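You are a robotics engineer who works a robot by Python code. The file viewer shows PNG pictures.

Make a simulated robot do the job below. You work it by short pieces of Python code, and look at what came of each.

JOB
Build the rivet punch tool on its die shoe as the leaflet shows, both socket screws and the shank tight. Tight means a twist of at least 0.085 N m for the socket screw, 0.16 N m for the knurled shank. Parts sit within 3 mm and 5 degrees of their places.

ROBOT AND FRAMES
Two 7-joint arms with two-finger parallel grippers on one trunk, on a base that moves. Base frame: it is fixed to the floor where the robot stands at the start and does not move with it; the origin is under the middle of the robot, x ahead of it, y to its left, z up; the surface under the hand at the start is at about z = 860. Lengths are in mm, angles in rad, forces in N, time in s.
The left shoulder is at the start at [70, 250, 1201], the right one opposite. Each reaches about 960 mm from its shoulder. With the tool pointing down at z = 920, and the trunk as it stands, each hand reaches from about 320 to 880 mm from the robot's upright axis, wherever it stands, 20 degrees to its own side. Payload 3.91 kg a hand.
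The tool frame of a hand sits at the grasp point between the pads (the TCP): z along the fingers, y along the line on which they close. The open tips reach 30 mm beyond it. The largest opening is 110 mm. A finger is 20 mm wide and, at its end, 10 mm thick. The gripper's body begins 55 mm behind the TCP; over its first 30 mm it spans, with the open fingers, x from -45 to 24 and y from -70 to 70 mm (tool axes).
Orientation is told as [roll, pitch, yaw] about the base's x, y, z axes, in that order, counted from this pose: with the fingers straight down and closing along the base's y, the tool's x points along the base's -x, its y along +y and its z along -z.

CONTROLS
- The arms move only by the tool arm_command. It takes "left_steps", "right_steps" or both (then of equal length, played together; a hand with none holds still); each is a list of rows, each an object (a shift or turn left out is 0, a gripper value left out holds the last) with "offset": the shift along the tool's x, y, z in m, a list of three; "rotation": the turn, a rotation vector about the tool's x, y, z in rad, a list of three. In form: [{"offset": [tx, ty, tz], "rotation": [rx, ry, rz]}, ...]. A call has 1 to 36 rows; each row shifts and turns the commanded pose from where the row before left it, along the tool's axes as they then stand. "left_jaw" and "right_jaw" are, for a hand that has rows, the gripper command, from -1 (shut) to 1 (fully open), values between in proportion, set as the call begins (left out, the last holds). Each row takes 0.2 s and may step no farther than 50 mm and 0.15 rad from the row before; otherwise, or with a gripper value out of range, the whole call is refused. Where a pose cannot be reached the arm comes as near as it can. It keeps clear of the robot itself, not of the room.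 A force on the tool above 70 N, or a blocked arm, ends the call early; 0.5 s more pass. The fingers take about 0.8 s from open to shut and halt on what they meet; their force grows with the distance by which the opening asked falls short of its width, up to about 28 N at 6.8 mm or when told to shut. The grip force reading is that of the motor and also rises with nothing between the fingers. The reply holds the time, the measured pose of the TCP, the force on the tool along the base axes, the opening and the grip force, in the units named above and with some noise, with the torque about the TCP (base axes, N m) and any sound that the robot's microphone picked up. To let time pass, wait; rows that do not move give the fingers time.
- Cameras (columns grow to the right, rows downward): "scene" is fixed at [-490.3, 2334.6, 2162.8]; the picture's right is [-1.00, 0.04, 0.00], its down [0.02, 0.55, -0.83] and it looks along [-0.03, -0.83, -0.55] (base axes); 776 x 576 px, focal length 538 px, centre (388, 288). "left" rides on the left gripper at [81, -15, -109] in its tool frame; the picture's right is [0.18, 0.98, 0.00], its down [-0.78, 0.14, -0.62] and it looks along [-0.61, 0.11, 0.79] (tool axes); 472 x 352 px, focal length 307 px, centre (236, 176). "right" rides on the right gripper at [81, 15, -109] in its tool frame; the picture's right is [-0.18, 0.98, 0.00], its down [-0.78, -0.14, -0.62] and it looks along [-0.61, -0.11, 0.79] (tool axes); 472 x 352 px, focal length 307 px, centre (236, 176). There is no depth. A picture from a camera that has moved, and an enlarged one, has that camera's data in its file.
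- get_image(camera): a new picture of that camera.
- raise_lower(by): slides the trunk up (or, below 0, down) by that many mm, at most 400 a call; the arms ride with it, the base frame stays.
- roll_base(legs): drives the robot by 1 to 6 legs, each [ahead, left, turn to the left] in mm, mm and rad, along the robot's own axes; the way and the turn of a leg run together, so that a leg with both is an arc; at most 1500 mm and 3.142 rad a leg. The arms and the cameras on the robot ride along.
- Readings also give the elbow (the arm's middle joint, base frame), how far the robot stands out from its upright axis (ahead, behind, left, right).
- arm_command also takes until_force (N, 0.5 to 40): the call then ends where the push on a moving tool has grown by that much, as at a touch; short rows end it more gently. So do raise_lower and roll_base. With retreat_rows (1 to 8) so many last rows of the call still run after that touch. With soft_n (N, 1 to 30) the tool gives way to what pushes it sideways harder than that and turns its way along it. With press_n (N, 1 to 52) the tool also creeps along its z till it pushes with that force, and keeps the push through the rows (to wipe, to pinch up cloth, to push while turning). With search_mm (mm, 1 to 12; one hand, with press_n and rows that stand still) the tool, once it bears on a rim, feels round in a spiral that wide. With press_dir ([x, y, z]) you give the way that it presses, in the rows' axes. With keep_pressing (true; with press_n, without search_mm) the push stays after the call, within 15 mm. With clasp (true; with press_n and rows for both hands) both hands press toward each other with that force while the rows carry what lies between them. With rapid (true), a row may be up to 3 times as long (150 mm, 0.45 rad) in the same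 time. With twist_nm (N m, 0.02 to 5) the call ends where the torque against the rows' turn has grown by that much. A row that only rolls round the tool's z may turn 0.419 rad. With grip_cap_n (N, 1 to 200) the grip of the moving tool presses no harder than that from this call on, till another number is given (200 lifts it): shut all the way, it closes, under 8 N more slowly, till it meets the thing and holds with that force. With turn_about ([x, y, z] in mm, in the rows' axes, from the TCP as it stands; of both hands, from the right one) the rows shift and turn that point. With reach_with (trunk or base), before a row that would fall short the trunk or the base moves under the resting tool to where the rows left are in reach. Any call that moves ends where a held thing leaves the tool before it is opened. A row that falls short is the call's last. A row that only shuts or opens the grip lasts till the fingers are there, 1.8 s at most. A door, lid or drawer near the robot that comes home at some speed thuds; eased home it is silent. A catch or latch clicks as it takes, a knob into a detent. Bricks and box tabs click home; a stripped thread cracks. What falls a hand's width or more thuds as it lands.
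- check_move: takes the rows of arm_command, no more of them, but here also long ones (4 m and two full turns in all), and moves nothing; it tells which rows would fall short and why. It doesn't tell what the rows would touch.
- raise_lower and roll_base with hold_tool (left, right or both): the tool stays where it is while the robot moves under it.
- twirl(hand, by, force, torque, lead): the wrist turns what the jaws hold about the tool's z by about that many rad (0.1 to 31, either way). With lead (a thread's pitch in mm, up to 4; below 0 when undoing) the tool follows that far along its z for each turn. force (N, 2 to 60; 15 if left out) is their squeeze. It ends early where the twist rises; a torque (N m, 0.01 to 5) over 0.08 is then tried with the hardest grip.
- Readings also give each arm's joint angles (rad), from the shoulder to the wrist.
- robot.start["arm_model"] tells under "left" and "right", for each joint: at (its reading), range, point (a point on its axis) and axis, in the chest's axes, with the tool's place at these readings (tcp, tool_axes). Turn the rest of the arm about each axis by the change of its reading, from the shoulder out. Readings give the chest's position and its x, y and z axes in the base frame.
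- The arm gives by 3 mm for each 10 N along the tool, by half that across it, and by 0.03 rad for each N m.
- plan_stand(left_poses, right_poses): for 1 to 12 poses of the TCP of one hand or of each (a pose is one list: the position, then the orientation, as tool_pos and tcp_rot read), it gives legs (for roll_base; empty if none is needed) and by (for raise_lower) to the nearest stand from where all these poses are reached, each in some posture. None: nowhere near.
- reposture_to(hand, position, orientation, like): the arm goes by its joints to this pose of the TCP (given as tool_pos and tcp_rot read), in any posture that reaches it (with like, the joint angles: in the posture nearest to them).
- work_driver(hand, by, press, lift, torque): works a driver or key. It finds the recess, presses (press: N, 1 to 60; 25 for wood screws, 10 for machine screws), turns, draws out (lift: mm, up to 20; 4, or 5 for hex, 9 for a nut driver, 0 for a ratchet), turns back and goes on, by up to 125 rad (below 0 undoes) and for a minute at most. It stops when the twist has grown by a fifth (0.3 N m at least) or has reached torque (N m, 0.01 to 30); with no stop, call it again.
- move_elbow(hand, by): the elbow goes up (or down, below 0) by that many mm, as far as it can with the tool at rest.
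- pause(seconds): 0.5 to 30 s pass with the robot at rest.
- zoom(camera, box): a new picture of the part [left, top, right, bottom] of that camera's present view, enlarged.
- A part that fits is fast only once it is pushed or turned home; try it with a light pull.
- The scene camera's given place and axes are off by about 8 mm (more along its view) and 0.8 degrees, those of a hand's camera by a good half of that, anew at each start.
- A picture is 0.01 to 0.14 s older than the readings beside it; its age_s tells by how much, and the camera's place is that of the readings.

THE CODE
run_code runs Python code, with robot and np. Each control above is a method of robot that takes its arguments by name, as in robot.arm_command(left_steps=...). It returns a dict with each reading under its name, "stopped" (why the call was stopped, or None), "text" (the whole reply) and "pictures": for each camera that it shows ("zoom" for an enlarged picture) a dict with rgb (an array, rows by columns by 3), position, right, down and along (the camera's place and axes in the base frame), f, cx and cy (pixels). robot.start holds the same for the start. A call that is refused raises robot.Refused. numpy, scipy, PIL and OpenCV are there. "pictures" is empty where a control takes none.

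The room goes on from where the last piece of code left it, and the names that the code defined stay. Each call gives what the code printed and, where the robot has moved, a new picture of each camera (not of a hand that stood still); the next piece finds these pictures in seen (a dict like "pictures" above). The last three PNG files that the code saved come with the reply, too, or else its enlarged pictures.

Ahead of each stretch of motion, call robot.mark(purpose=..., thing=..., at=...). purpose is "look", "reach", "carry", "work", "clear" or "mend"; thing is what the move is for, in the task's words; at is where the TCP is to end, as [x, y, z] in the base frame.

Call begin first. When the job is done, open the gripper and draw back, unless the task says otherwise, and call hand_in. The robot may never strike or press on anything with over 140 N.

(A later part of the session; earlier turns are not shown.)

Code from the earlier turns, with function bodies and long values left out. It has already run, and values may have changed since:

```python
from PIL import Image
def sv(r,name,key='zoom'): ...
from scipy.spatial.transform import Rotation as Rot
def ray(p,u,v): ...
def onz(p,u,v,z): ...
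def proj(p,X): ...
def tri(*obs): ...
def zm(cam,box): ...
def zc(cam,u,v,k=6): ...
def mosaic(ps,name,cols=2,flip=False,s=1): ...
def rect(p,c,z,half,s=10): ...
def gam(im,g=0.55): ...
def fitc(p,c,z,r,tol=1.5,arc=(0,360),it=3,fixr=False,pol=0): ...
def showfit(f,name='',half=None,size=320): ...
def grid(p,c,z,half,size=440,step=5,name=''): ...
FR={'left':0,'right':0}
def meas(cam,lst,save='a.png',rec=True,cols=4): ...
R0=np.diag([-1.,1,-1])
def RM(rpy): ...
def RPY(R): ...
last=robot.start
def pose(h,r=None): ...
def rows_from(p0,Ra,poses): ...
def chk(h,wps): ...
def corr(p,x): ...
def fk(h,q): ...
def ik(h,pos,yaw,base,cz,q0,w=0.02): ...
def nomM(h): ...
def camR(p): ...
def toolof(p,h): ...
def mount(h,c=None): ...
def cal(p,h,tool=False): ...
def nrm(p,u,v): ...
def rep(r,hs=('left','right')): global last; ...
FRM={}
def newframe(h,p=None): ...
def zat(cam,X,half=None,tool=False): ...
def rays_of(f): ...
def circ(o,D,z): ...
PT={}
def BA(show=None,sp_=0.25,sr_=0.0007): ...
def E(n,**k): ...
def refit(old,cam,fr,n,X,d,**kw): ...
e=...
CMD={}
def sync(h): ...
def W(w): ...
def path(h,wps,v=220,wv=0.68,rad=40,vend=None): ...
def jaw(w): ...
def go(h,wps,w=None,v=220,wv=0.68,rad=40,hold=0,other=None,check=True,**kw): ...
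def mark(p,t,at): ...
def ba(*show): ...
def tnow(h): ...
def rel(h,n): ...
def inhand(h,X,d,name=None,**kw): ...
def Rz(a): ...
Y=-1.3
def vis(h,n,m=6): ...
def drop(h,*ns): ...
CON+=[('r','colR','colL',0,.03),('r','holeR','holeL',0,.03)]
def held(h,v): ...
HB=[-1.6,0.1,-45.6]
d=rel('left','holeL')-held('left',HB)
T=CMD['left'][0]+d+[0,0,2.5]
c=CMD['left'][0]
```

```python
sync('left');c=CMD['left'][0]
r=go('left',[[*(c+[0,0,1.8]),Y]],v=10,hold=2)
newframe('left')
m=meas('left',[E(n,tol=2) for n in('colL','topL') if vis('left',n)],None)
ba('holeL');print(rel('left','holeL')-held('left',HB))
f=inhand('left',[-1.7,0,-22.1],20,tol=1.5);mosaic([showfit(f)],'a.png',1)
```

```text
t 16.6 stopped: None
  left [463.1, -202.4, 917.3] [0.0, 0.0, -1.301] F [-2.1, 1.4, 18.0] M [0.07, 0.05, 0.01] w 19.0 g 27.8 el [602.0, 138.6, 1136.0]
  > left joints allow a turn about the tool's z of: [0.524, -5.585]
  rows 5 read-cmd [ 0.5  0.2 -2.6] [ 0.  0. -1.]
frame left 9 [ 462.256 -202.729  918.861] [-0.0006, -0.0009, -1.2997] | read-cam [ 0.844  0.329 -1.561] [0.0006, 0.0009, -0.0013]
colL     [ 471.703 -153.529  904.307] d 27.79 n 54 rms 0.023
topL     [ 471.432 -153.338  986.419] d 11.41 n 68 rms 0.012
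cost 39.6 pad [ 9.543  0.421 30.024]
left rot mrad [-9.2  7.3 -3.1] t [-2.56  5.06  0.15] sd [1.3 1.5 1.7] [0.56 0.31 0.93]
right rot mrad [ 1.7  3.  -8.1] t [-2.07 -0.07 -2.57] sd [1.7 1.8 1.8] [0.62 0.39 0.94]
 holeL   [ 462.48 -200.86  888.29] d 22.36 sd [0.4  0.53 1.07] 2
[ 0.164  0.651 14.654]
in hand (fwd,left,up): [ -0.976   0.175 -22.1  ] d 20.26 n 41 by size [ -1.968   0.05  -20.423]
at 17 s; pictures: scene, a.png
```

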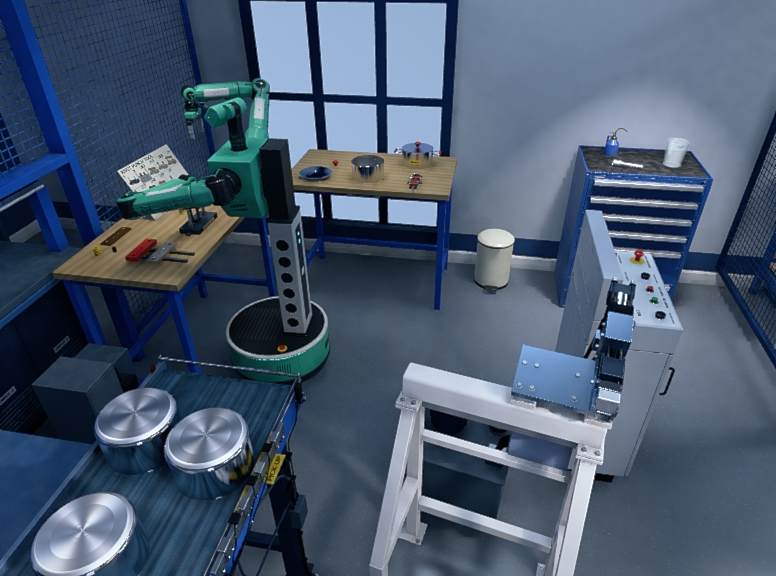

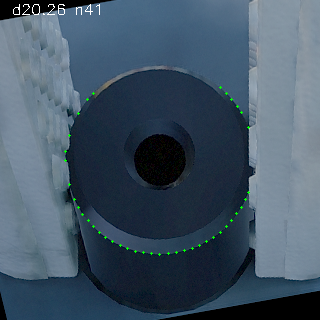

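```python
_sync=sync
def sync(h):
    _sync(h);F=np.array(last[h+'_force'])
    if abs(F[2])>3: CMD[h]=(CMD[h][0]-[0,0,0.3*F[2]],CMD[h][1])
sync('left');c=CMD['left'][0]
r=go('left',[[*(c+[0,0,7.6]),Y]],v=20,hold=2)
newframe('left')
m=meas('left',[E(n,tol=2) for n in('colL','topL') if vis('left',n)],None)
ba('holeL');print(rel('left','holeL')-held('left',HB))
f=inhand('left',[-1.7,0,-22.1],20,tol=1.5);mosaic([showfit(f)],'a.png',1)
```

```text
t 17.9 stopped: None
  left [462.3, -201.4, 919.1] [0.0, 0.0, -1.3] F [0.4, 0.5, -0.6] M [0.01, 0.03, 0.03] w 19.0 g 27.6 el [601.8, 141.8, 1140.8]
  > left joints allow a turn about the tool's z of: [0.524, -5.585]
  rows 6 read-cmd [-0.4  1.2 -1.2] [0. 0. 0.]
frame left 10 [ 463.705 -203.888  920.049] [-0.0006, -0.0007, -1.2989] | read-cam [-1.405  2.488 -0.949] [0.0006, 0.0007, -0.0011]
colL     [ 472.312 -154.668  904.172] d 27.69 n 55 rms 0.024
topL     [ 471.755 -154.356  986.326] d 11.30 n 71 rms 0.013
cost 42.8 pad [ 9.545  0.433 30.025]
left rot mrad [-9.1  7.3 -3.1] t [-2.53  5.07  0.1 ] sd [1.3 1.4 1.7] [0.56 0.31 0.93]
right rot mrad [ 1.9  3.  -8. ] t [-2.07 -0.03 -2.58] sd [1.7 1.8 1.8] [0.62 0.39 0.94]
 holeL   [ 462.52 -200.98  888.17] d 22.37 sd [0.38 0.52 1.06] 2
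[-0.582  0.626 12.975]
in hand (fwd,left,up): [ -0.986   0.169 -22.1  ] d 20.26 n 43 by size [ -1.992   0.043 -20.398]
at 18 s; pictures: scene, a.png
```

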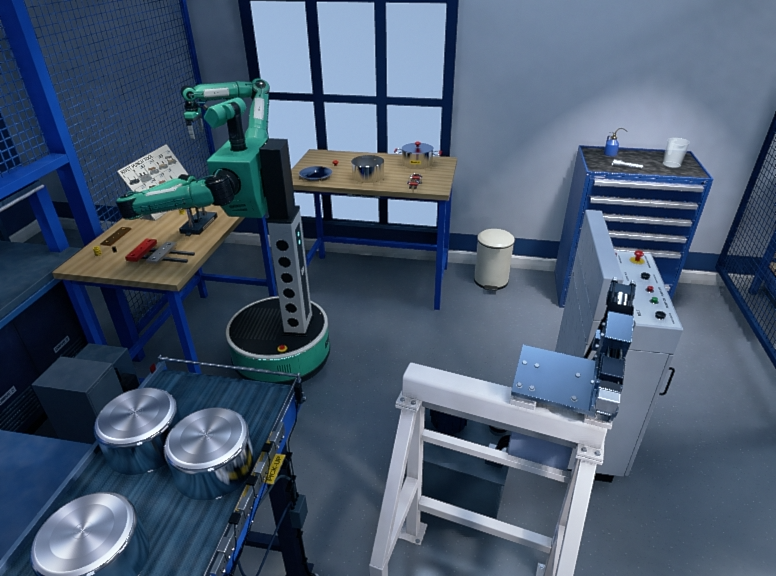

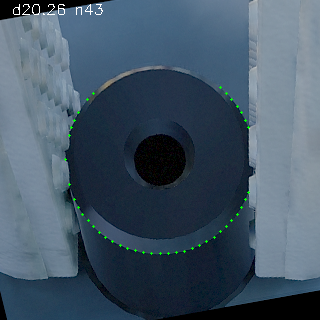

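```python
c=CMD['left'][0]
r=go('left',[[*(c+[-.3,.3,-3]),Y]],v=20)
mark('clear','first die button',c+[0,0,45])
r=go('left',[],w=40)
b=PT['btn2'][:3]
mark('reach','second die button',[b[0],b[1],906])
Y=0.1
r=go('left',[[c[0],c[1],975,-1.3],[545,-200,990,-1.15],[b[0],b[1],975,Y],[b[0],b[1],928,Y]],rad=[25,40,40],hold=1)
newframe('left')
m=meas('left',[E('btn2',tol=2),E('sprL',tol=2)],'a.png')
```

```text
t 18.4 stopped: None
  left [462.7, -202.1, 917.5] [0.0, 0.0, -1.3] F [-0.2, 0.4, 3.5] M [0.05, -0.04, 0.01] w 19.0 g 27.8 el [600.2, 138.3, 1138.2]
  > left joints allow a turn about the tool's z of: [0.524, -5.585]
  rows 2 read-cmd [0.3 0.2 0.2] [0. 0. 0.]
t 19.4 stopped: None
  left [462.6, -202.2, 918.0] [-0.003, 0.001, -1.297] F [0.3, 0.4, -0.8] M [0.0, 0.01, -0.04] w 40.1 g 0.1 el [600.2, 138.3, 1138.2]
  > left joints allow a turn about the tool's z of: [0.524, -5.585]
  rows 1 read-cmd [0.2 0.1 0.7] [-3.  1.  3.]
t 22.9 stopped: None
  left [792.0, 47.8, 926.7] [0.003, 0.001, 0.1] F [0.4, -0.1, 0.3] M [0.0, -0.02, -0.01] w 40.1 g 0.0 el [549.1, 329.8, 1156.1]
  > left joints allow a turn about the tool's z of: [0.873, -5.061]
  rows 16 read-cmd [-1.3  2.  -1.3] [3. 1. 0.]
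frame left 11 [794.39   47.083 927.624] [0.0019, 0.0013, 0.0993] | read-cam [-2.39   0.717 -0.924] [0.0011, -0.0003, 0.0007]
btn2     [794.099  46.573 884.214] d 20.01 n 72 rms 0.017
sprL     [860.864  67.839 901.969] d 31.30 n 23 rms 0.032
at 23 s; pictures: scene, left, a.png
```

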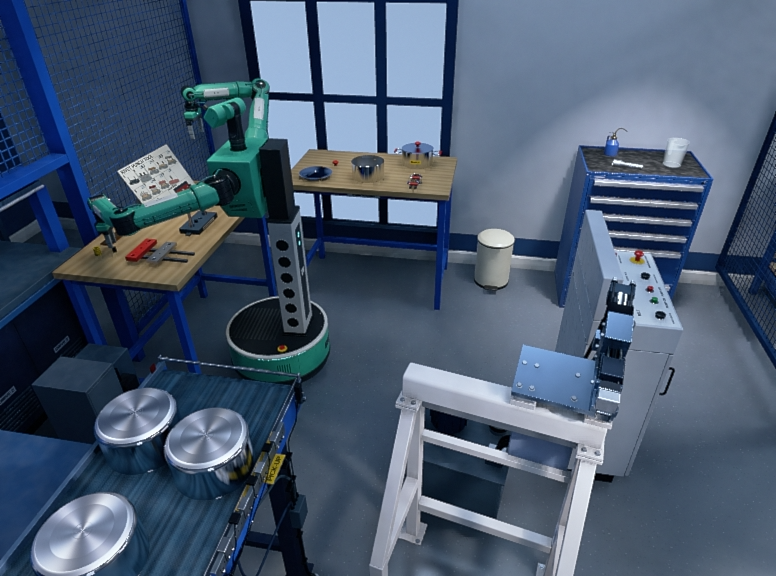

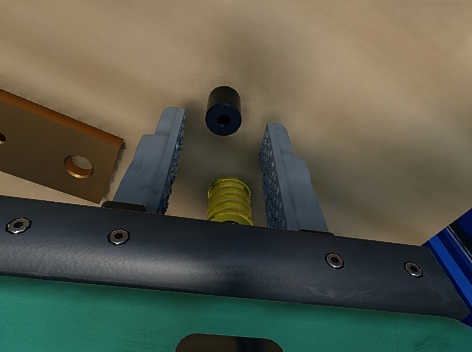

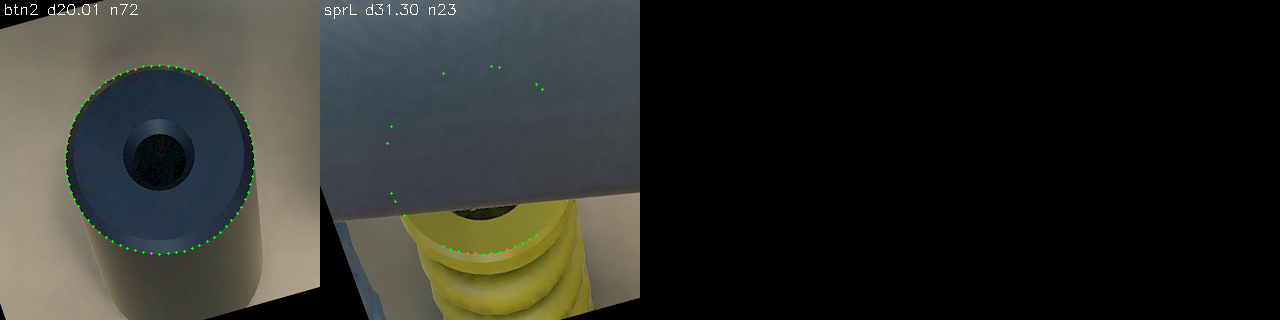

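```python
drop('left','sprL')
m=meas('left',[E('strB',tol=1.2,fixr=True)],'b.png')
ba('btn2','strB','holeR')
T=CMD['left'][0]+rel('left','btn2')+[0,0,22.2]
r=go('left',[[*T,Y]],v=80,w=32)
r=go('left',[],w=0)
assert 17<r['left_width']<21
Y0=Y;Y=0.95
T=PT['holeR'][:3]
mark('carry','second die button',[T[0],T[1],919])
c=CMD['left'][0]
r=go('left',[[c[0],c[1],975,Y0],[T[0]+45,T[1],985,Y-.08],[T[0],T[1],944,Y]],rad=45,hold=2)
newframe('left')
m=meas('left',[E(n,tol=2.5,fixr=True) for n in('colR','topR') if vis('left',n)],'a.png')
f=inhand('left',[0,0,-22.2],20,tol=1.5)
```

```text
strB     [861.14  -35.901 869.5  ] d 19.05 n 62 rms 0.027
cost 44.7 pad [ 9.555  0.48  30.027]
left rot mrad [-9.6  6.8 -3.1] t [-2.38  4.98  0.01] sd [1.2 1.4 1.6] [0.54 0.29 0.91]
right rot mrad [ 1.6  2.8 -8.2] t [-1.97 -0.07 -2.68] sd [1.7 1.7 1.8] [0.6  0.39 0.93]
 btn2    [793.68  46.15 884.09] d 20.03 sd [0.76 0.46 1.2 ] 4
 holeR   [ 453.48 -243.92  888.33] d 22.36 sd [0.38 0.51 1.04] 1
 strB    [860.87 -36.36 869.38] d 19.04 sd [0.79 0.47 1.16] 3
t 24.1 stopped: None
  left [792.7, 46.9, 905.3] [0.005, 0.001, 0.1] F [0.4, 0.1, 0.2] M [0.01, -0.01, 0.02] w 32.3 g 0.0 el [546.7, 322.4, 1149.2]
  > left joints allow a turn about the tool's z of: [0.873, -5.061]
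  rows 3 read-cmd [-0.3  1.6 -1.5] [5. 1. 0.]
t 24.7 stopped: None
  left [792.2, 48.1, 905.3] [0.003, -0.006, 0.099] F [-0.1, 0.6, -0.5] M [0.01, 0.0, 0.0] w 19.0 g 28.3 el [544.2, 324.5, 1147.8]
  > left joints allow a turn about the tool's z of: [0.873, -5.061]
  rows 1 read-cmd [-0.8  2.8 -1.5] [ 3. -6. -1.]
t 28.0 stopped: None
  left [456.5, -244.4, 941.0] [-0.002, -0.003, 0.954] F [-0.8, 0.2, -1.2] M [0.02, -0.01, 0.0] w 19.0 g 28.0 el [596.9, 98.8, 1133.4]
  > left joints allow a turn about the tool's z of: [2.793, -3.316]
  rows 16 read-cmd [ 3.  -0.5 -3. ] [-2. -3.  4.]
frame left 12 [ 456.71  -245.101  941.08 ] [0.0014, -0.0057, 0.9532] | read-cam [-0.21   0.701 -0.08 ] [-0.0034, 0.0027, 0.0008]
colR     [ 443.492 -289.438  904.223] d 27.61 n 44 rms 0.026
topR     [ 443.193 -290.009  980.392] d 11.30 n 64 rms 0.016
in hand (fwd,left,up): [  0.148   0.089 -22.2  ] d 20.08 n 48 by size [ -0.162   0.051 -21.684]
at 28 s; pictures: scene, left, b.png, a.png
```

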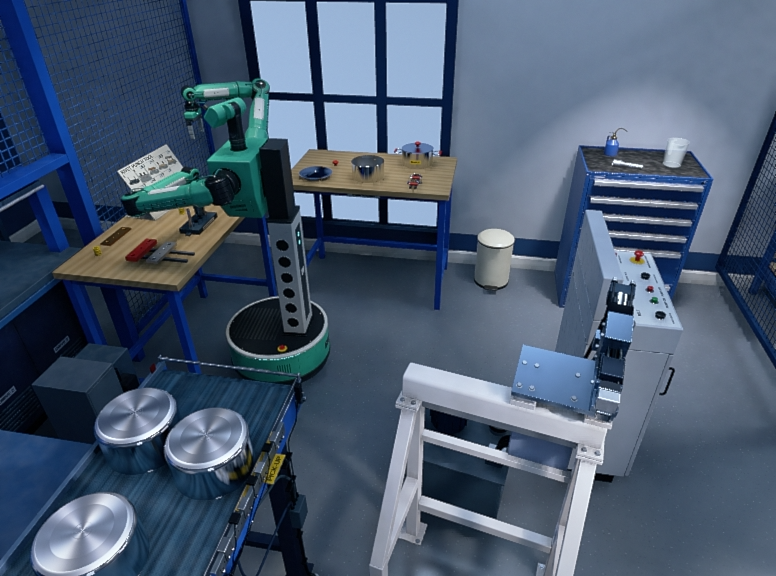

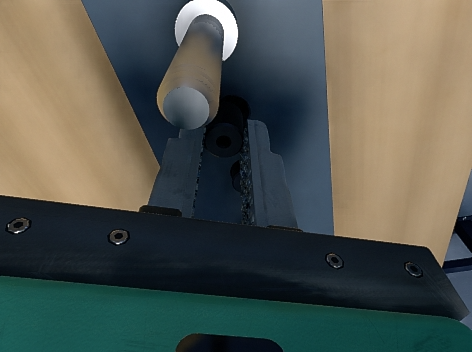

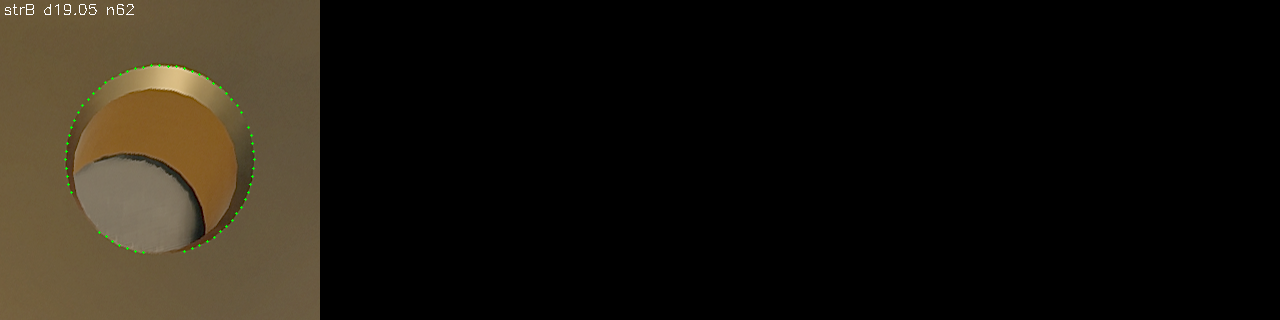

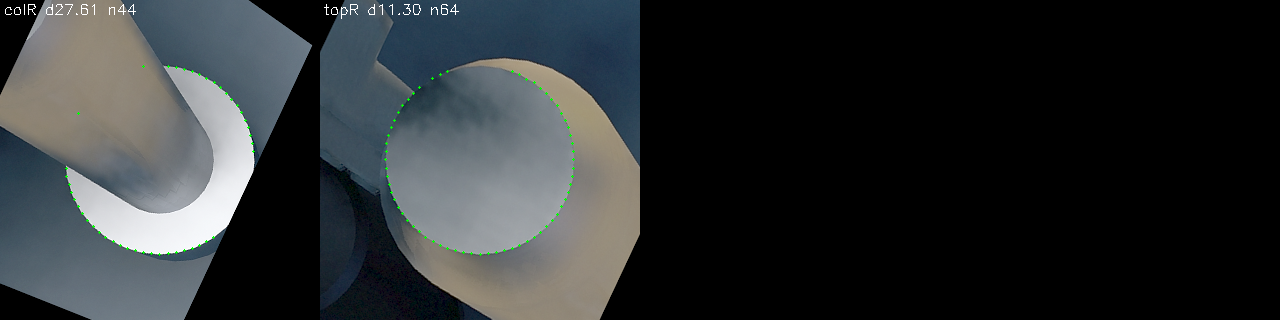

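```python
ba('holeR','colR','topR','topL')
HB=[-0.15,0.05,-45.3]
d=rel('left','holeR')-held('left',HB);print(d)
c=CMD['left'][0]
r=go('left',[[*(c+d+[0,0,2]),Y]],v=25,hold=1)
newframe('left')
m=meas('left',[E(n,tol=2) for n in('colR','topR') if vis('left',n)],None)
ba('holeR');d=rel('left','holeR')-held('left',HB);print(d)
assert np.linalg.norm(d[:2])<1.6
c=CMD['left'][0];e=np.r_[d[:2]*.8,0]
mark('work','second die button',c+d+[0,0,-14])
r=go('left',[[*(c+e+[0,0,-1.5]),Y],[*(c+e+[0,0,d[2]-17.5]),Y]],v=15,until_force=9,hold=1)
newframe('left')
m=meas('left',[E(n,tol=2) for n in('colR','topR') if vis('left',n)],None)
ba('holeR');print(rel('left','holeR')-held('left',HB))
f=inhand('left',[0,0,-21.7],20,tol=1.5)
Image.fromarray(gam(np.asarray(zc('left',226,140,2.5)['rgb']),.45)).save('b.png')
```

```text
cost 51.0 pad [ 9.606  0.771 30.043]
left rot mrad [-8.8  7.5 -3.2] t [-2.01  5.04 -0.85] sd [1.  1.2 1.6] [0.38 0.25 0.72]
right rot mrad [ 1.1  2.3 -8.1] t [-1.49 -0.06 -3.36] sd [1.6 1.6 1.7] [0.48 0.37 0.79]
 colR    [ 443.49 -290.3   904.93] d 27.91 sd [0.32 0.34 0.77] 3
 holeR   [ 453.3  -243.4   889.05] d 22.36 sd [0.32 0.34 0.81] 1
 topL    [ 472.1  -153.47  987.08] d 11.55 sd [0.33 0.35 0.74] 7
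 topR    [ 443.5  -290.3   980.56] d 11.56 sd [0.32 0.34 0.79] 2
[-3.429  2.136 -7.565]
t 29.1 stopped: None
  left [451.0, -241.9, 935.7] [-0.002, -0.002, 0.954] F [-0.4, -0.8, -0.1] M [-0.03, -0.01, 0.02] w 19.0 g 28.1 el [601.4, 98.8, 1126.4]
  > left joints allow a turn about the tool's z of: [2.793, -3.316]
  rows 4 read-cmd [ 1.  -0.1 -2.7] [-2. -2.  4.]
frame left 13 [ 451.227 -242.804  937.013] [0.0014, -0.0036, 0.9526] | read-cam [-0.227  0.904 -1.313] [-0.0034, 0.0016, 0.0014]
colR     [ 442.854 -290.847  904.933] d 27.78 n 44 rms 0.024
topR     [ 442.949 -290.881  980.564] d 11.53 n 65 rms 0.016
cost 52.9 pad [ 9.594  0.715 30.039]
left rot mrad [-8.5  7.9 -3.1] t [-2.15  5.08 -0.72] sd [0.8 1.1 1.5] [0.33 0.23 0.66]
right rot mrad [ 1.4  2.7 -7.9] t [-1.63 -0.01 -3.26] sd [1.6 1.6 1.7] [0.45 0.37 0.75]
 holeR   [ 453.27 -243.51  888.8 ] d 22.36 sd [0.29 0.29 0.74] 1
[ 1.671 -1.089 -3.109]
Traceback (most recent call last):
  File "code26", line 10, in <module>
    assert np.linalg.norm(d[:2])<1.6
           ^^^^^^^^^^^^^^^^^^^^^^^^^
AssertionError
at 29 s; pictures: scene, left, 184_zoom.png, 185_zoom.png
```

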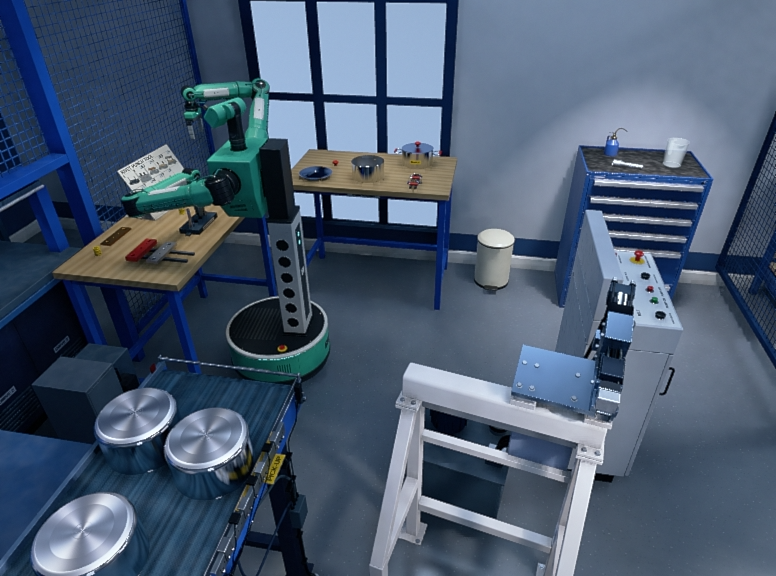

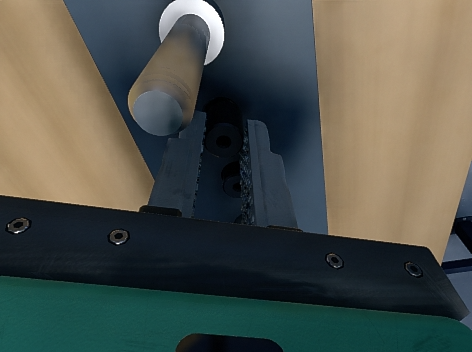

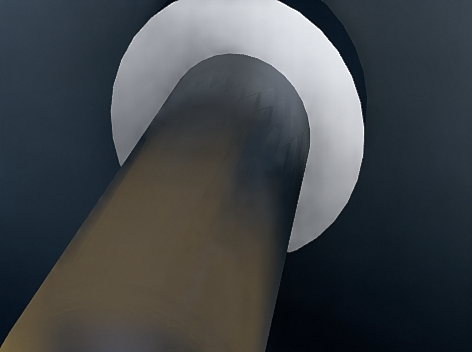

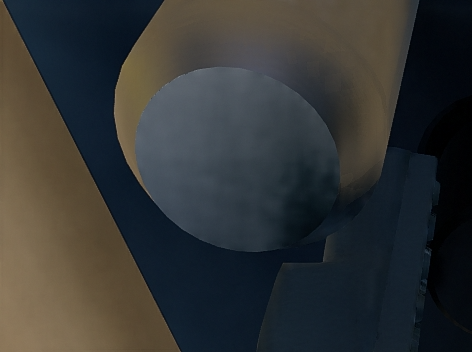

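```python
c=CMD['left'][0];e=np.r_[d[:2]*.7,0]
mark('work','second die button',c+d+[0,0,-14])
r=go('left',[[*(c+e+[0,0,-1.2]),Y],[*(c+e+[0,0,d[2]-17.5]),Y]],v=15,until_force=9,hold=1)
newframe('left')
m=meas('left',[E(n,tol=2) for n in('colR','topR') if vis('left',n)],None)
ba('holeR');print(rel('left','holeR')-held('left',HB))
f=inhand('left',[0,0,-21.7],20,tol=1.5)
Image.fromarray(gam(np.asarray(zc('left',226,140,2.5)['rgb']),.45)).save('b.png')
```

```text
t 30.6 stopped: stopped in row 5 (left hand): the force on the tool changed by as much as was asked; the commanded pose now lies on the row's line, as far along as the tool got
  left [449.8, -241.9, 933.4] [-0.002, -0.003, 0.954] F [-0.1, 0.3, -0.9] M [-0.02, -0.02, 0.0] w 19.0 g 28.5 el [598.5, 95.8, 1124.7]
  > left joints allow a turn about the tool's z of: [2.793, -3.316]
  > stopped in row 5 (left hand): the force on the tool changed by as much as was asked; the commanded pose now lies on the row's line, as far along as the tool got
  rows 10 read-cmd [-1.4  0.6 15.6] [-2. -3.  4.]
frame left 14 [ 450.895 -243.183  935.213] [-0.0009, -0.0028, 0.9537] | read-cam [-1.095  1.283 -1.813] [-0.0011, -0.0002, 0.0003]
colR     [ 443.355 -290.671  904.69 ] d 28.16 n 47 rms 0.023
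topR     [ 443.808 -290.243  980.534] d 11.84 n 63 rms 0.017
cost 57.7 pad [ 9.588  0.68  30.037]
left rot mrad [-8.7  7.7 -3.1] t [-2.19  5.06 -0.6 ] sd [0.8 1.1 1.5] [0.31 0.22 0.64]
right rot mrad [ 1.5  2.8 -7.9] t [-1.7   0.01 -3.18] sd [1.5 1.5 1.7] [0.44 0.37 0.73]
 holeR   [ 453.25 -243.57  888.79] d 22.36 sd [0.27 0.26 0.71] 1
[ 2.097 -0.698 -0.068]
in hand (fwd,left,up): [ -0.092   0.02  -21.7  ] d 20.10 n 53 by size [ -0.487  -0.028 -21.042]
at 31 s; pictures: scene, left, b.png
```

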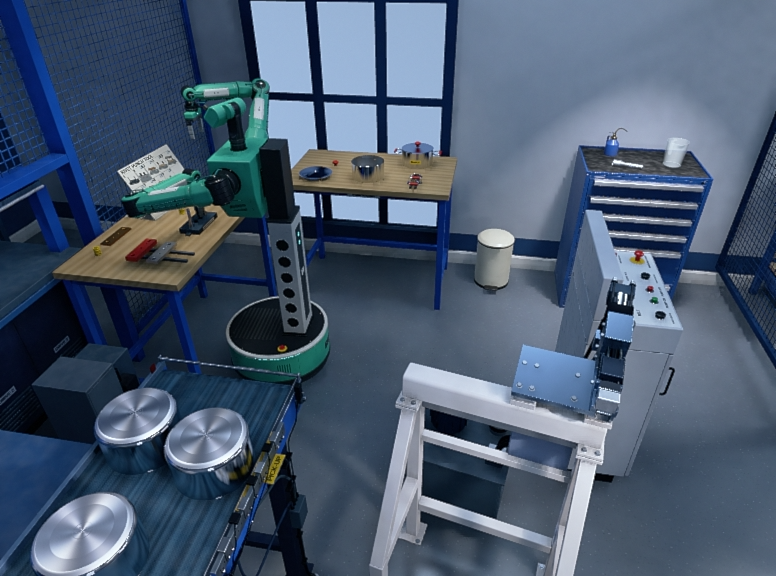

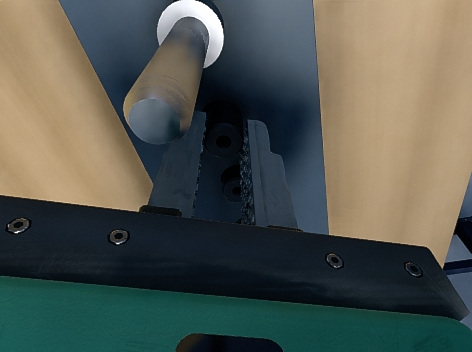

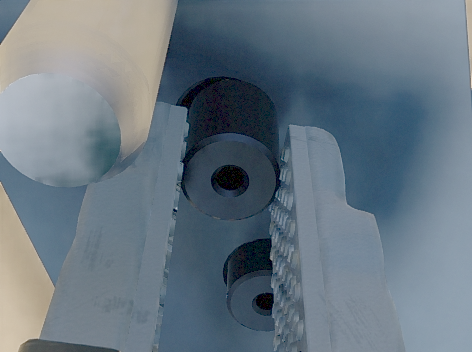

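```python
def look(h,names,target=None,HB=None,save=None,tol=2):
    newframe(h)
    m=meas(h,[E(n,tol=tol) for n in names if vis(h,n)],save)
    import io,contextlib
    s=io.StringIO()
    with contextlib.redirect_stdout(s): ba()
    print('\n'.join(l for l in s.getvalue().split('\n') if l.startswith(('cost','  res'))))
    if target:
        d=rel(h,target)-held(h,HB);print('to go',d);return d
HB=[-0.4,0,-44.8]
c=CMD['left'][0]
r=go('left',[[*(c+[2.4,-.5,0]),Y]],v=15)
d=look('left',['colR','topR'],'holeR',HB)
r=go('left',[],hold=2,press_n=12,search_mm=3);sync('left')
d=look('left',['colR','topR'],'holeR',HB)
f=inhand('left',[0,0,-21.2],20,tol=1.5)
Image.fromarray(gam(np.asarray(zc('left',226,140,2.5)['rgb']),.45)).save('b.png')
```

```text
t 31.4 stopped: None
  left [453.9, -241.6, 931.9] [0.0, -0.003, 0.945] F [-0.6, -0.4, -1.0] M [0.03, 0.0, 0.02] w 19.0 g 27.6 el [596.8, 97.1, 1127.1]
  > left joints allow a turn about the tool's z of: [2.793, -3.316]
  rows 3 read-cmd [ 1.2  1.4 -2.4] [ 0. -3. -5.]
frame left 15 [ 454.441 -241.134  932.99 ] [0.0028, -0.0031, 0.9449] | read-cam [-0.541 -0.466 -1.09 ] [-0.0028, 0.0001, 0.0001]
colR     [ 443.984 -288.79   904.676] d 27.85 n 44 rms 0.025
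topR     [ 443.996 -288.787  980.712] d 11.53 n 64 rms 0.017
cost 63.2 pad [ 9.607  0.787 30.043]
to go [-0.479 -0.774  0.913]
t 38.5 stopped: stopped in row 3 (left hand): it sank and bears again, or is held from two sides; the commanded pose is now the measured one
  left [454.4, -241.5, 919.9] [0.013, 0.021, 0.956] F [-4.2, -1.6, -0.6] M [-0.03, 0.09, 0.02] w 19.0 g 27.7 el [597.5, 106.3, 1119.9]
  > left joints allow a turn about the tool's z of: [2.793, -3.316]
  > the left tool went since the first touch: [1.7, 0.3, 0.3]
  > stopped in row 3 (left hand): it sank and bears again, or is held from two sides; the commanded pose is now the measured one
  rows 3 read-cmd [  1.7   1.5 -14.4] [13. 21.  6.]
frame left 16 [ 455.743 -242.318  919.529] [0.0113, 0.0206, 0.9562] | read-cam [-1.343  0.818  0.371] [0.0017, 0.0004, -0.0002]
colR     [ 443.876 -290.588  904.988] d 27.69 n 48 rms 0.021
topR     [ 443.478 -290.786  981.01 ] d 11.34 n 64 rms 0.020
cost 66.7 pad [ 9.607  0.782 30.045]
to go [-0.715 -0.417 13.467]
in hand (fwd,left,up): [  0.243   0.104 -21.2  ] d 18.18 n 66 by size [  8.176   1.074 -34.318]
at 38 s; pictures: scene, left, b.png
```

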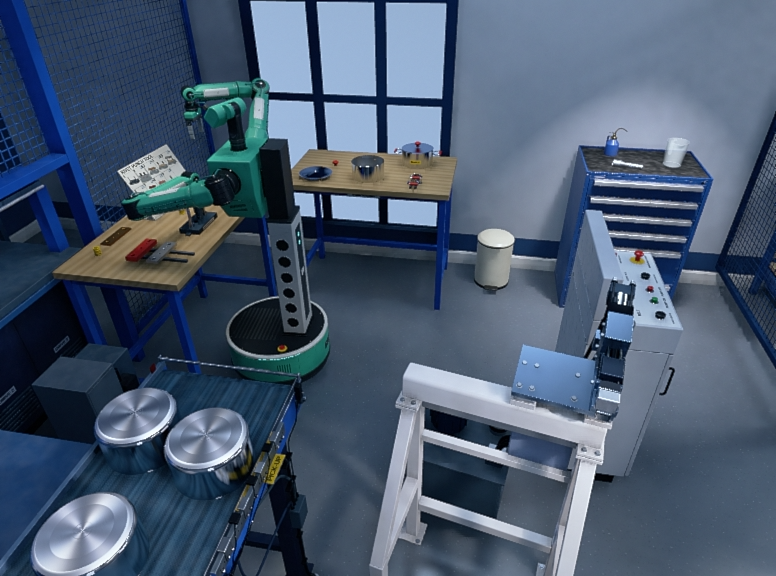

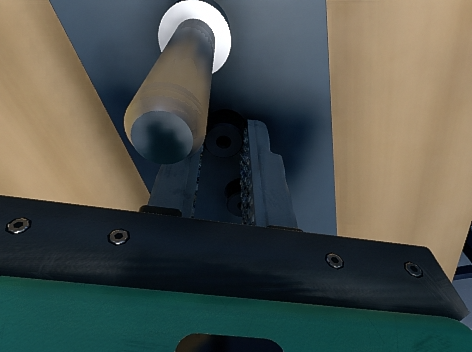

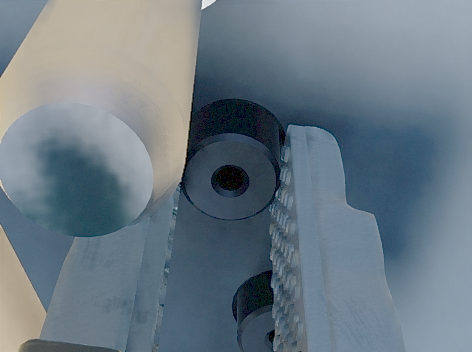

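```python
c=CMD['left'][0]
mark('clear','second die button',c+[0,0,50])
r=go('left',[],w=36)
sA,sB=PT['strA'][:3],PT['strB'][:3];sc=(sA+sB)/2;Y0=Y;Y=float(np.arctan2(*(sB-sA)[[1,0]]));print(sc,Y)
mark('reach','stripper plate',[sc[0],sc[1],892])
r=go('left',[[c[0],c[1],980,Y0],[545,-232,995,1.05],[sc[0],sc[1],980,Y],[sc[0],sc[1],925,Y]],rad=[25,40,40],hold=1,w=72)
newframe('left')
u=(sB-sA)/140
m=meas('left',[E('strB',tol=1.2,fixr=True),('strP',sc-22*u,9,dict(tol=1.5)),('strQ',sc+22*u,9,dict(tol=1.5))],'a.png')
```

```text
t 39.1 stopped: None
  left [455.2, -240.1, 919.3] [0.006, 0.016, 0.956] F [0.4, 0.1, 0.2] M [0.0, -0.02, 0.02] w 36.0 g 0.0 el [596.0, 105.0, 1123.5]
  > left joints allow a turn about the tool's z of: [2.793, -3.316]
  rows 1 read-cmd [ 0.1  1.8 -0.4] [-6. -5. -0.]
[ 845.519 -104.865  870.255] 1.3597178862887036
t 42.3 stopped: None
  left [846.3, -103.0, 926.4] [-0.004, -0.004, 1.362] F [0.4, 0.0, -0.1] M [0.0, 0.01, -0.01] w 71.9 g 0.0 el [598.3, 180.6, 1150.1]
  > left joints allow a turn about the tool's z of: [2.094, -3.84]
  rows 15 read-cmd [0.8 1.9 1.4] [-4. -4.  2.]
frame left 17 [ 846.607 -103.106  927.303] [-0.0038, -0.0056, 1.3645] | read-cam [-0.307  0.106 -0.903] [-0.0002, 0.0016, -0.0025]
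strB     [858.977 -35.195 870.255] d 19.11 n 71 rms 0.027
strP     [ 839.694 -125.416  870.255] d 8.75 n 72 rms 0.013
strQ     [848.905 -82.286 870.255] d 8.80 n 65 rms 0.018
at 42 s; pictures: scene, left, a.png
```

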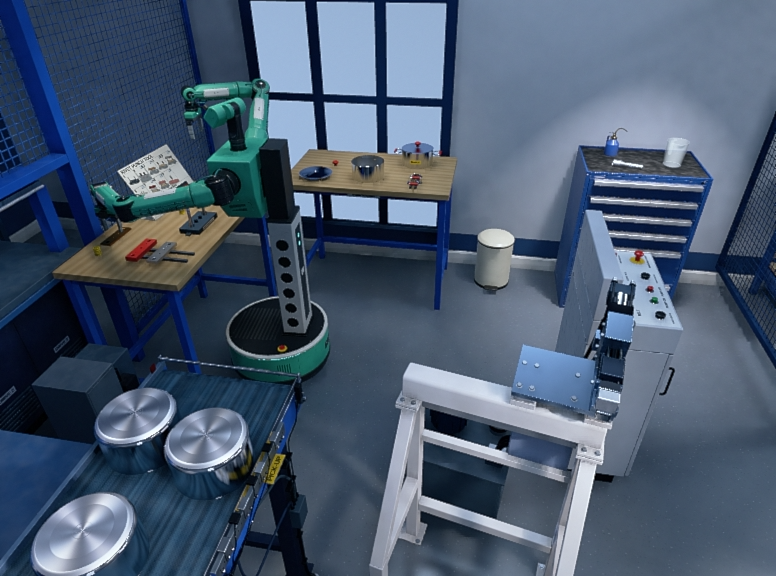

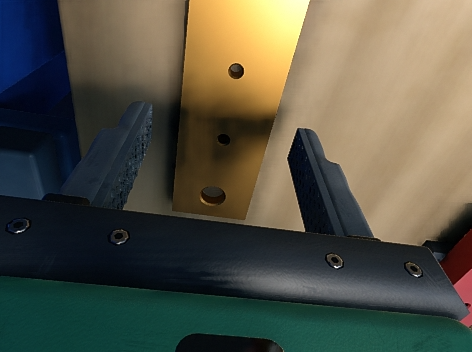

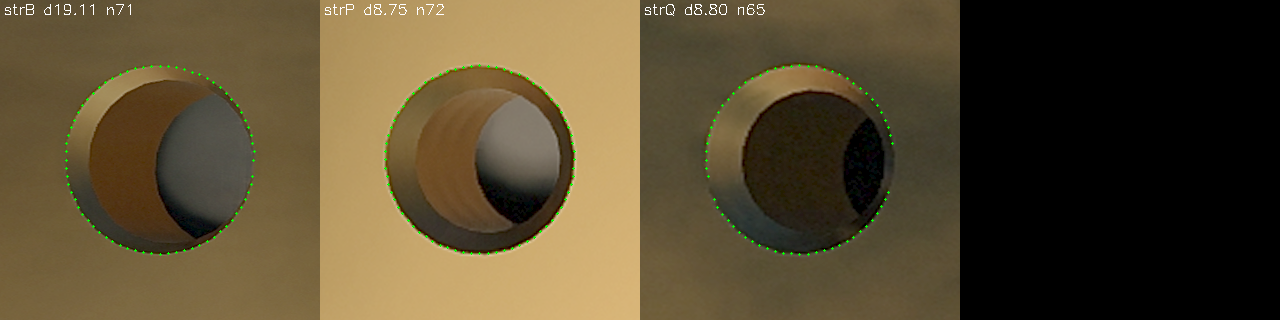

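```python
CON+=[('z','strP','strB',0,.05),('z','strQ','strB',0,.05),('d','strP','strQ',44,.2),('d','strP','strB',92,.2)]
ba('strA','strB','strP','strQ')
d=(rel('left','strP')+rel('left','strQ'))/2;print(d)
T=CMD['left'][0]+d*[.8,.8,1]+[0,0,22.5]
r=go('left',[[*T,Y]],v=80,w=60)
r=go('left',[],w=0)
newframe('left')
def plate_in_hand(h,z,feats,x0=0,save='a.png',tol=1.5):
    fs=[];ims=[]
    off=np.array([x0,0.])
    for s,dd in feats:
        X=[s+off[0],off[1],z];p=zat(h,X,half=dd/2+3,tool=True)
        f=fitc(p,X,z,dd/2,tol=tol,fixr=True)
        if f is None: print(s,'none');continue
        print(s,f['c'],'d %.2f n %d'%(2*f['r'],f['n']));ims.append(showfit(f))
        if f['n']>35: fs.append((s,f))
    mosaic(ims,save,4)
    s=np.array([a for a,f in fs]);C=np.array([f['c'][:2] for a,f in fs])
    k=np.polyfit(s,C,1);sc_=np.linalg.norm(k[0]);o=fs[0][1]['p']['position']
    c=o+(np.r_[k[1],z]-o)/sc_;a=np.arctan2(k[0][1],k[0][0])
    print('plate centre in hand',c,'yaw %.4f'%a,'scale %.4f'%sc_);return c,a
PC,PA=plate_in_hand('left',-22.5,[(-22,8.77),(22,8.77),(70,19.05)])
```

```text
cost 69.4 pad [ 9.623  0.875 30.053]
left rot mrad [-8.8  7.7 -3. ] t [-1.86  5.02 -1.12] sd [0.7 1.  1.5] [0.27 0.2  0.59]
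right rot mrad [ 1.4  2.6 -7.9] t [-1.39  0.04 -3.65] sd [1.5 1.5 1.7] [0.41 0.36 0.7 ]
 strA    [ 830.29 -173.05  870.86] d 19.00 sd [0.52 0.42 0.75] 1
 strB    [859.55 -36.33 870.86] d 19.02 sd [0.46 0.38 0.75] 4
 strP    [ 840.31 -126.26  870.86] d 8.72 sd [0.48 0.38 0.75] 1
 strQ    [849.5  -83.25 870.86] d 8.77 sd [0.47 0.38 0.75] 1
[ -2.328  -1.145 -56.314]
t 43.6 stopped: None
  left [843.9, -104.7, 893.0] [-0.005, 0.004, 1.364] F [-0.1, -0.1, -0.1] M [-0.01, 0.01, 0.01] w 60.3 g 0.0 el [596.1, 174.8, 1129.9]
  > left joints allow a turn about the tool's z of: [2.094, -3.84]
  rows 4 read-cmd [0.2 1.1 1.8] [-5.  4.  4.]
t 44.5 stopped: None
  left [844.0, -104.7, 892.8] [-0.003, 0.004, 1.364] F [-0.5, 0.8, -0.3] M [-0.1, -0.02, -0.04] w 55.9 g 27.6 el [595.5, 174.3, 1132.1]
  > left joints allow a turn about the tool's z of: [2.094, -3.84]
  rows 1 read-cmd [0.3 1.1 1.6] [-3.  4.  4.]
frame left 18 [ 844.617 -105.165  893.224] [-0.0032, 0.0016, 1.364] | read-cam [-0.617  0.465 -0.424] [0.0002, 0.0024, -0.0]
-22 [-20.793   0.026 -22.5  ] d 8.75 n 72
22 [ 23.273  -0.133 -22.5  ] d 8.79 n 64
70 [ 68.739  -0.142 -22.5  ] d 19.29 n 25
plate centre in hand [  1.12   -0.068 -22.302] yaw -0.0036 scale 1.0015
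at 45 s; pictures: scene, left, a.png
```

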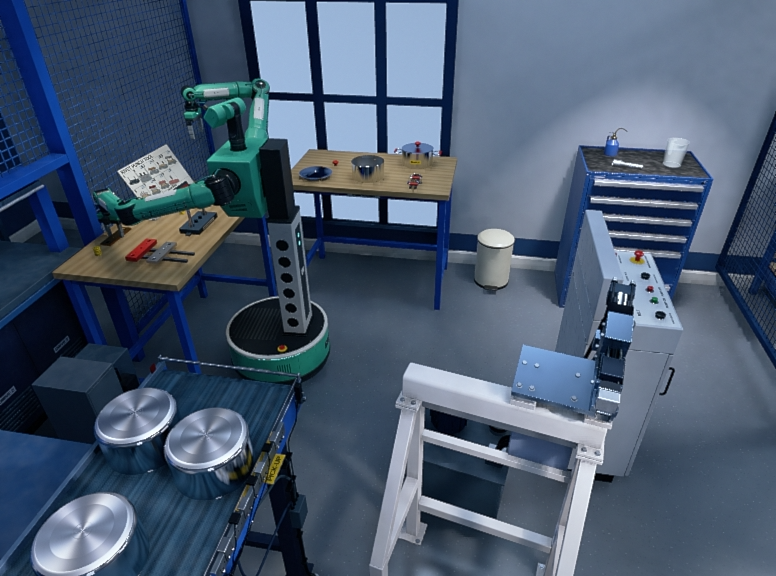

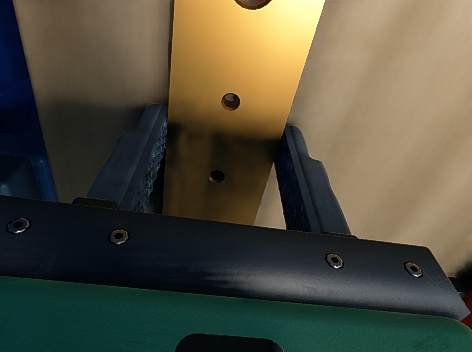

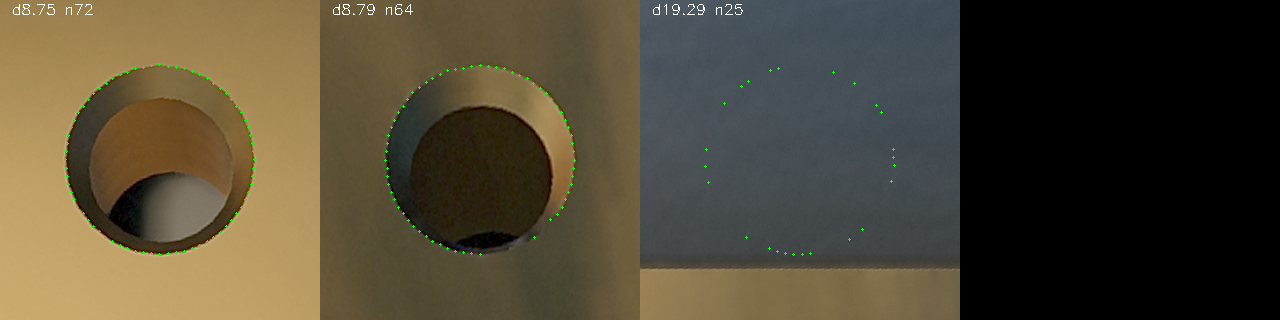

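```python
def shoe():
    a,b=PT['topR'][:3],PT['topL'][:3];return (a+b)/2,float(np.arctan2(*(b-a)[[1,0]]))
SCn,SY=shoe();Y0=Y;Y=SY+0.001;print(SCn,SY,PT['topL'],PT['colL'])
T=SCn-Rz(Y)@PC
mark('carry','stripper plate',[T[0],T[1],938])
c=CMD['left'][0]
r=go('left',[[c[0],c[1],960,Y0],[T[0]+130,T[1]+30,1042,Y],[T[0],T[1],1042,Y],[T[0],T[1],1024,Y]],rad=[35,50,20],hold=2,v=200)
newframe('left')
PC,PA=plate_in_hand('left',-22.3,[(-22,8.77),(22,8.77)],x0=1.1)
def est(h):
    t,R=toolof(FRM[(h,FR[h])],h);p,R2=pose(h)
    return (t+p-RB[h])/2,Rot.from_matrix([R,R2]).mean().as_matrix()
RB={'left':np.array([-0.9,1.0,-0.9]),'right':np.zeros(3)}
def plate_err(h,th):
    t,R=est(h);o=[]
    for s,n in((70,'topL'),(-70,'topR')):
        o.append(PT[n][:3]-(t+R@R0@(PC+[s*np.cos(PA),s*np.sin(PA),-th])))
    print('to posts',o);return o
e=plate_err('left',10)
```

```text
[ 457.731 -221.868  984.164] 1.3644104878689174 [ 472.062 -153.419  987.265    5.776] [ 472.061 -153.417  905.028   13.964]
t 48.0 stopped: None
  left [456.5, -223.5, 1023.8] [-0.007, 0.0, 1.363] F [-0.3, 0.3, -7.8] M [-0.05, 0.0, 0.03] w 55.9 g 28.3 el [607.1, 115.7, 1179.2]
  > left joints allow a turn about the tool's z of: [3.142, -2.618]
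  rows 16 read-cmd [-0.9 -0.5 -0.2] [-7.  0. -2.]
frame left 19 [ 459.339 -222.686 1024.075] [-0.0073, -0.001, 1.3625] | read-cam [-2.839 -0.814 -0.275] [0.0003, 0.001, 0.0005]
-22 [-20.943   0.014 -22.3  ] d 8.75 n 71
22 [ 23.056  -0.138 -22.3  ] d 8.77 n 56
plate centre in hand [  1.057  -0.062 -22.301] yaw -0.0035 scale 1.0000
to posts [array([-1.511,  0.745, -4.86 ]), array([ -0.783,   0.728, -10.989])]
at 48 s; pictures: scene, left, a.png
```

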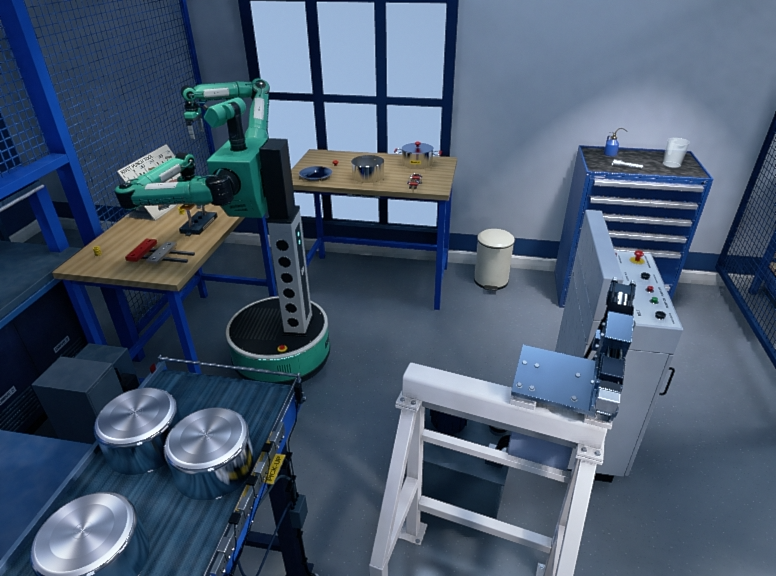

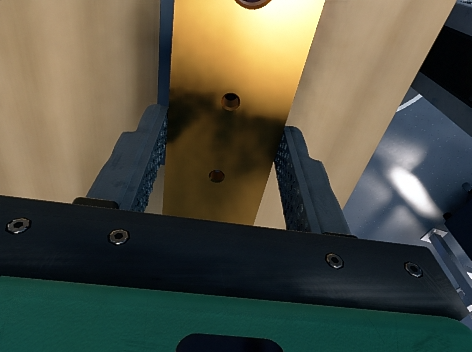

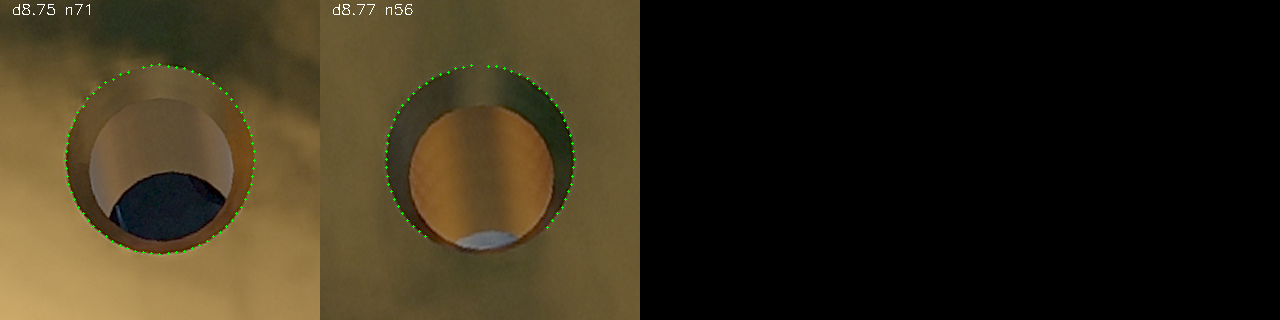

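```python
c=CMD['left'][0];e=np.array([-.9,.6,0])
r=go('left',[[*(c+e+[0,0,-3]),Y+.002],[*(c+e+[0,0,-90]),Y+.002]],v=24,until_force=10,hold=1)
newframe('left');e=plate_err('left',10)
PC,PA=plate_in_hand('left',-22.3,[(-22,8.77),(22,8.77)],x0=1.1)
sv(robot.zoom(camera='scene',box=[165,195,235,247]),'b.png');
```

```text
t 52.6 stopped: None
  left [456.5, -222.0, 936.9] [-0.005, 0.002, 1.367] F [-0.6, 1.6, -2.2] M [-0.11, 0.08, -0.01] w 55.9 g 28.2 el [597.9, 120.7, 1129.3]
  > left joints allow a turn about the tool's z of: [3.142, -2.793]
  rows 22 read-cmd [-0.   0.4  2.9] [-5.  2. -0.]
frame left 20 [ 458.29  -221.66   935.975] [-0.0037, -0.0004, 1.3668] | read-cam [-1.79  -0.34   0.925] [-0.0013, 0.0024, 0.0002]
to posts [array([-0.603, -0.557, 82.735]), array([-0.439, -0.454, 76.42 ])]
-22 [-20.924   0.017 -22.3  ] d 8.76 n 71
22 [ 23.032  -0.139 -22.3  ] d 8.75 n 70
plate centre in hand [  1.133  -0.052 -22.431] yaw -0.0035 scale 0.9990
at 53 s; pictures: scene, left, a.png, b.png
```

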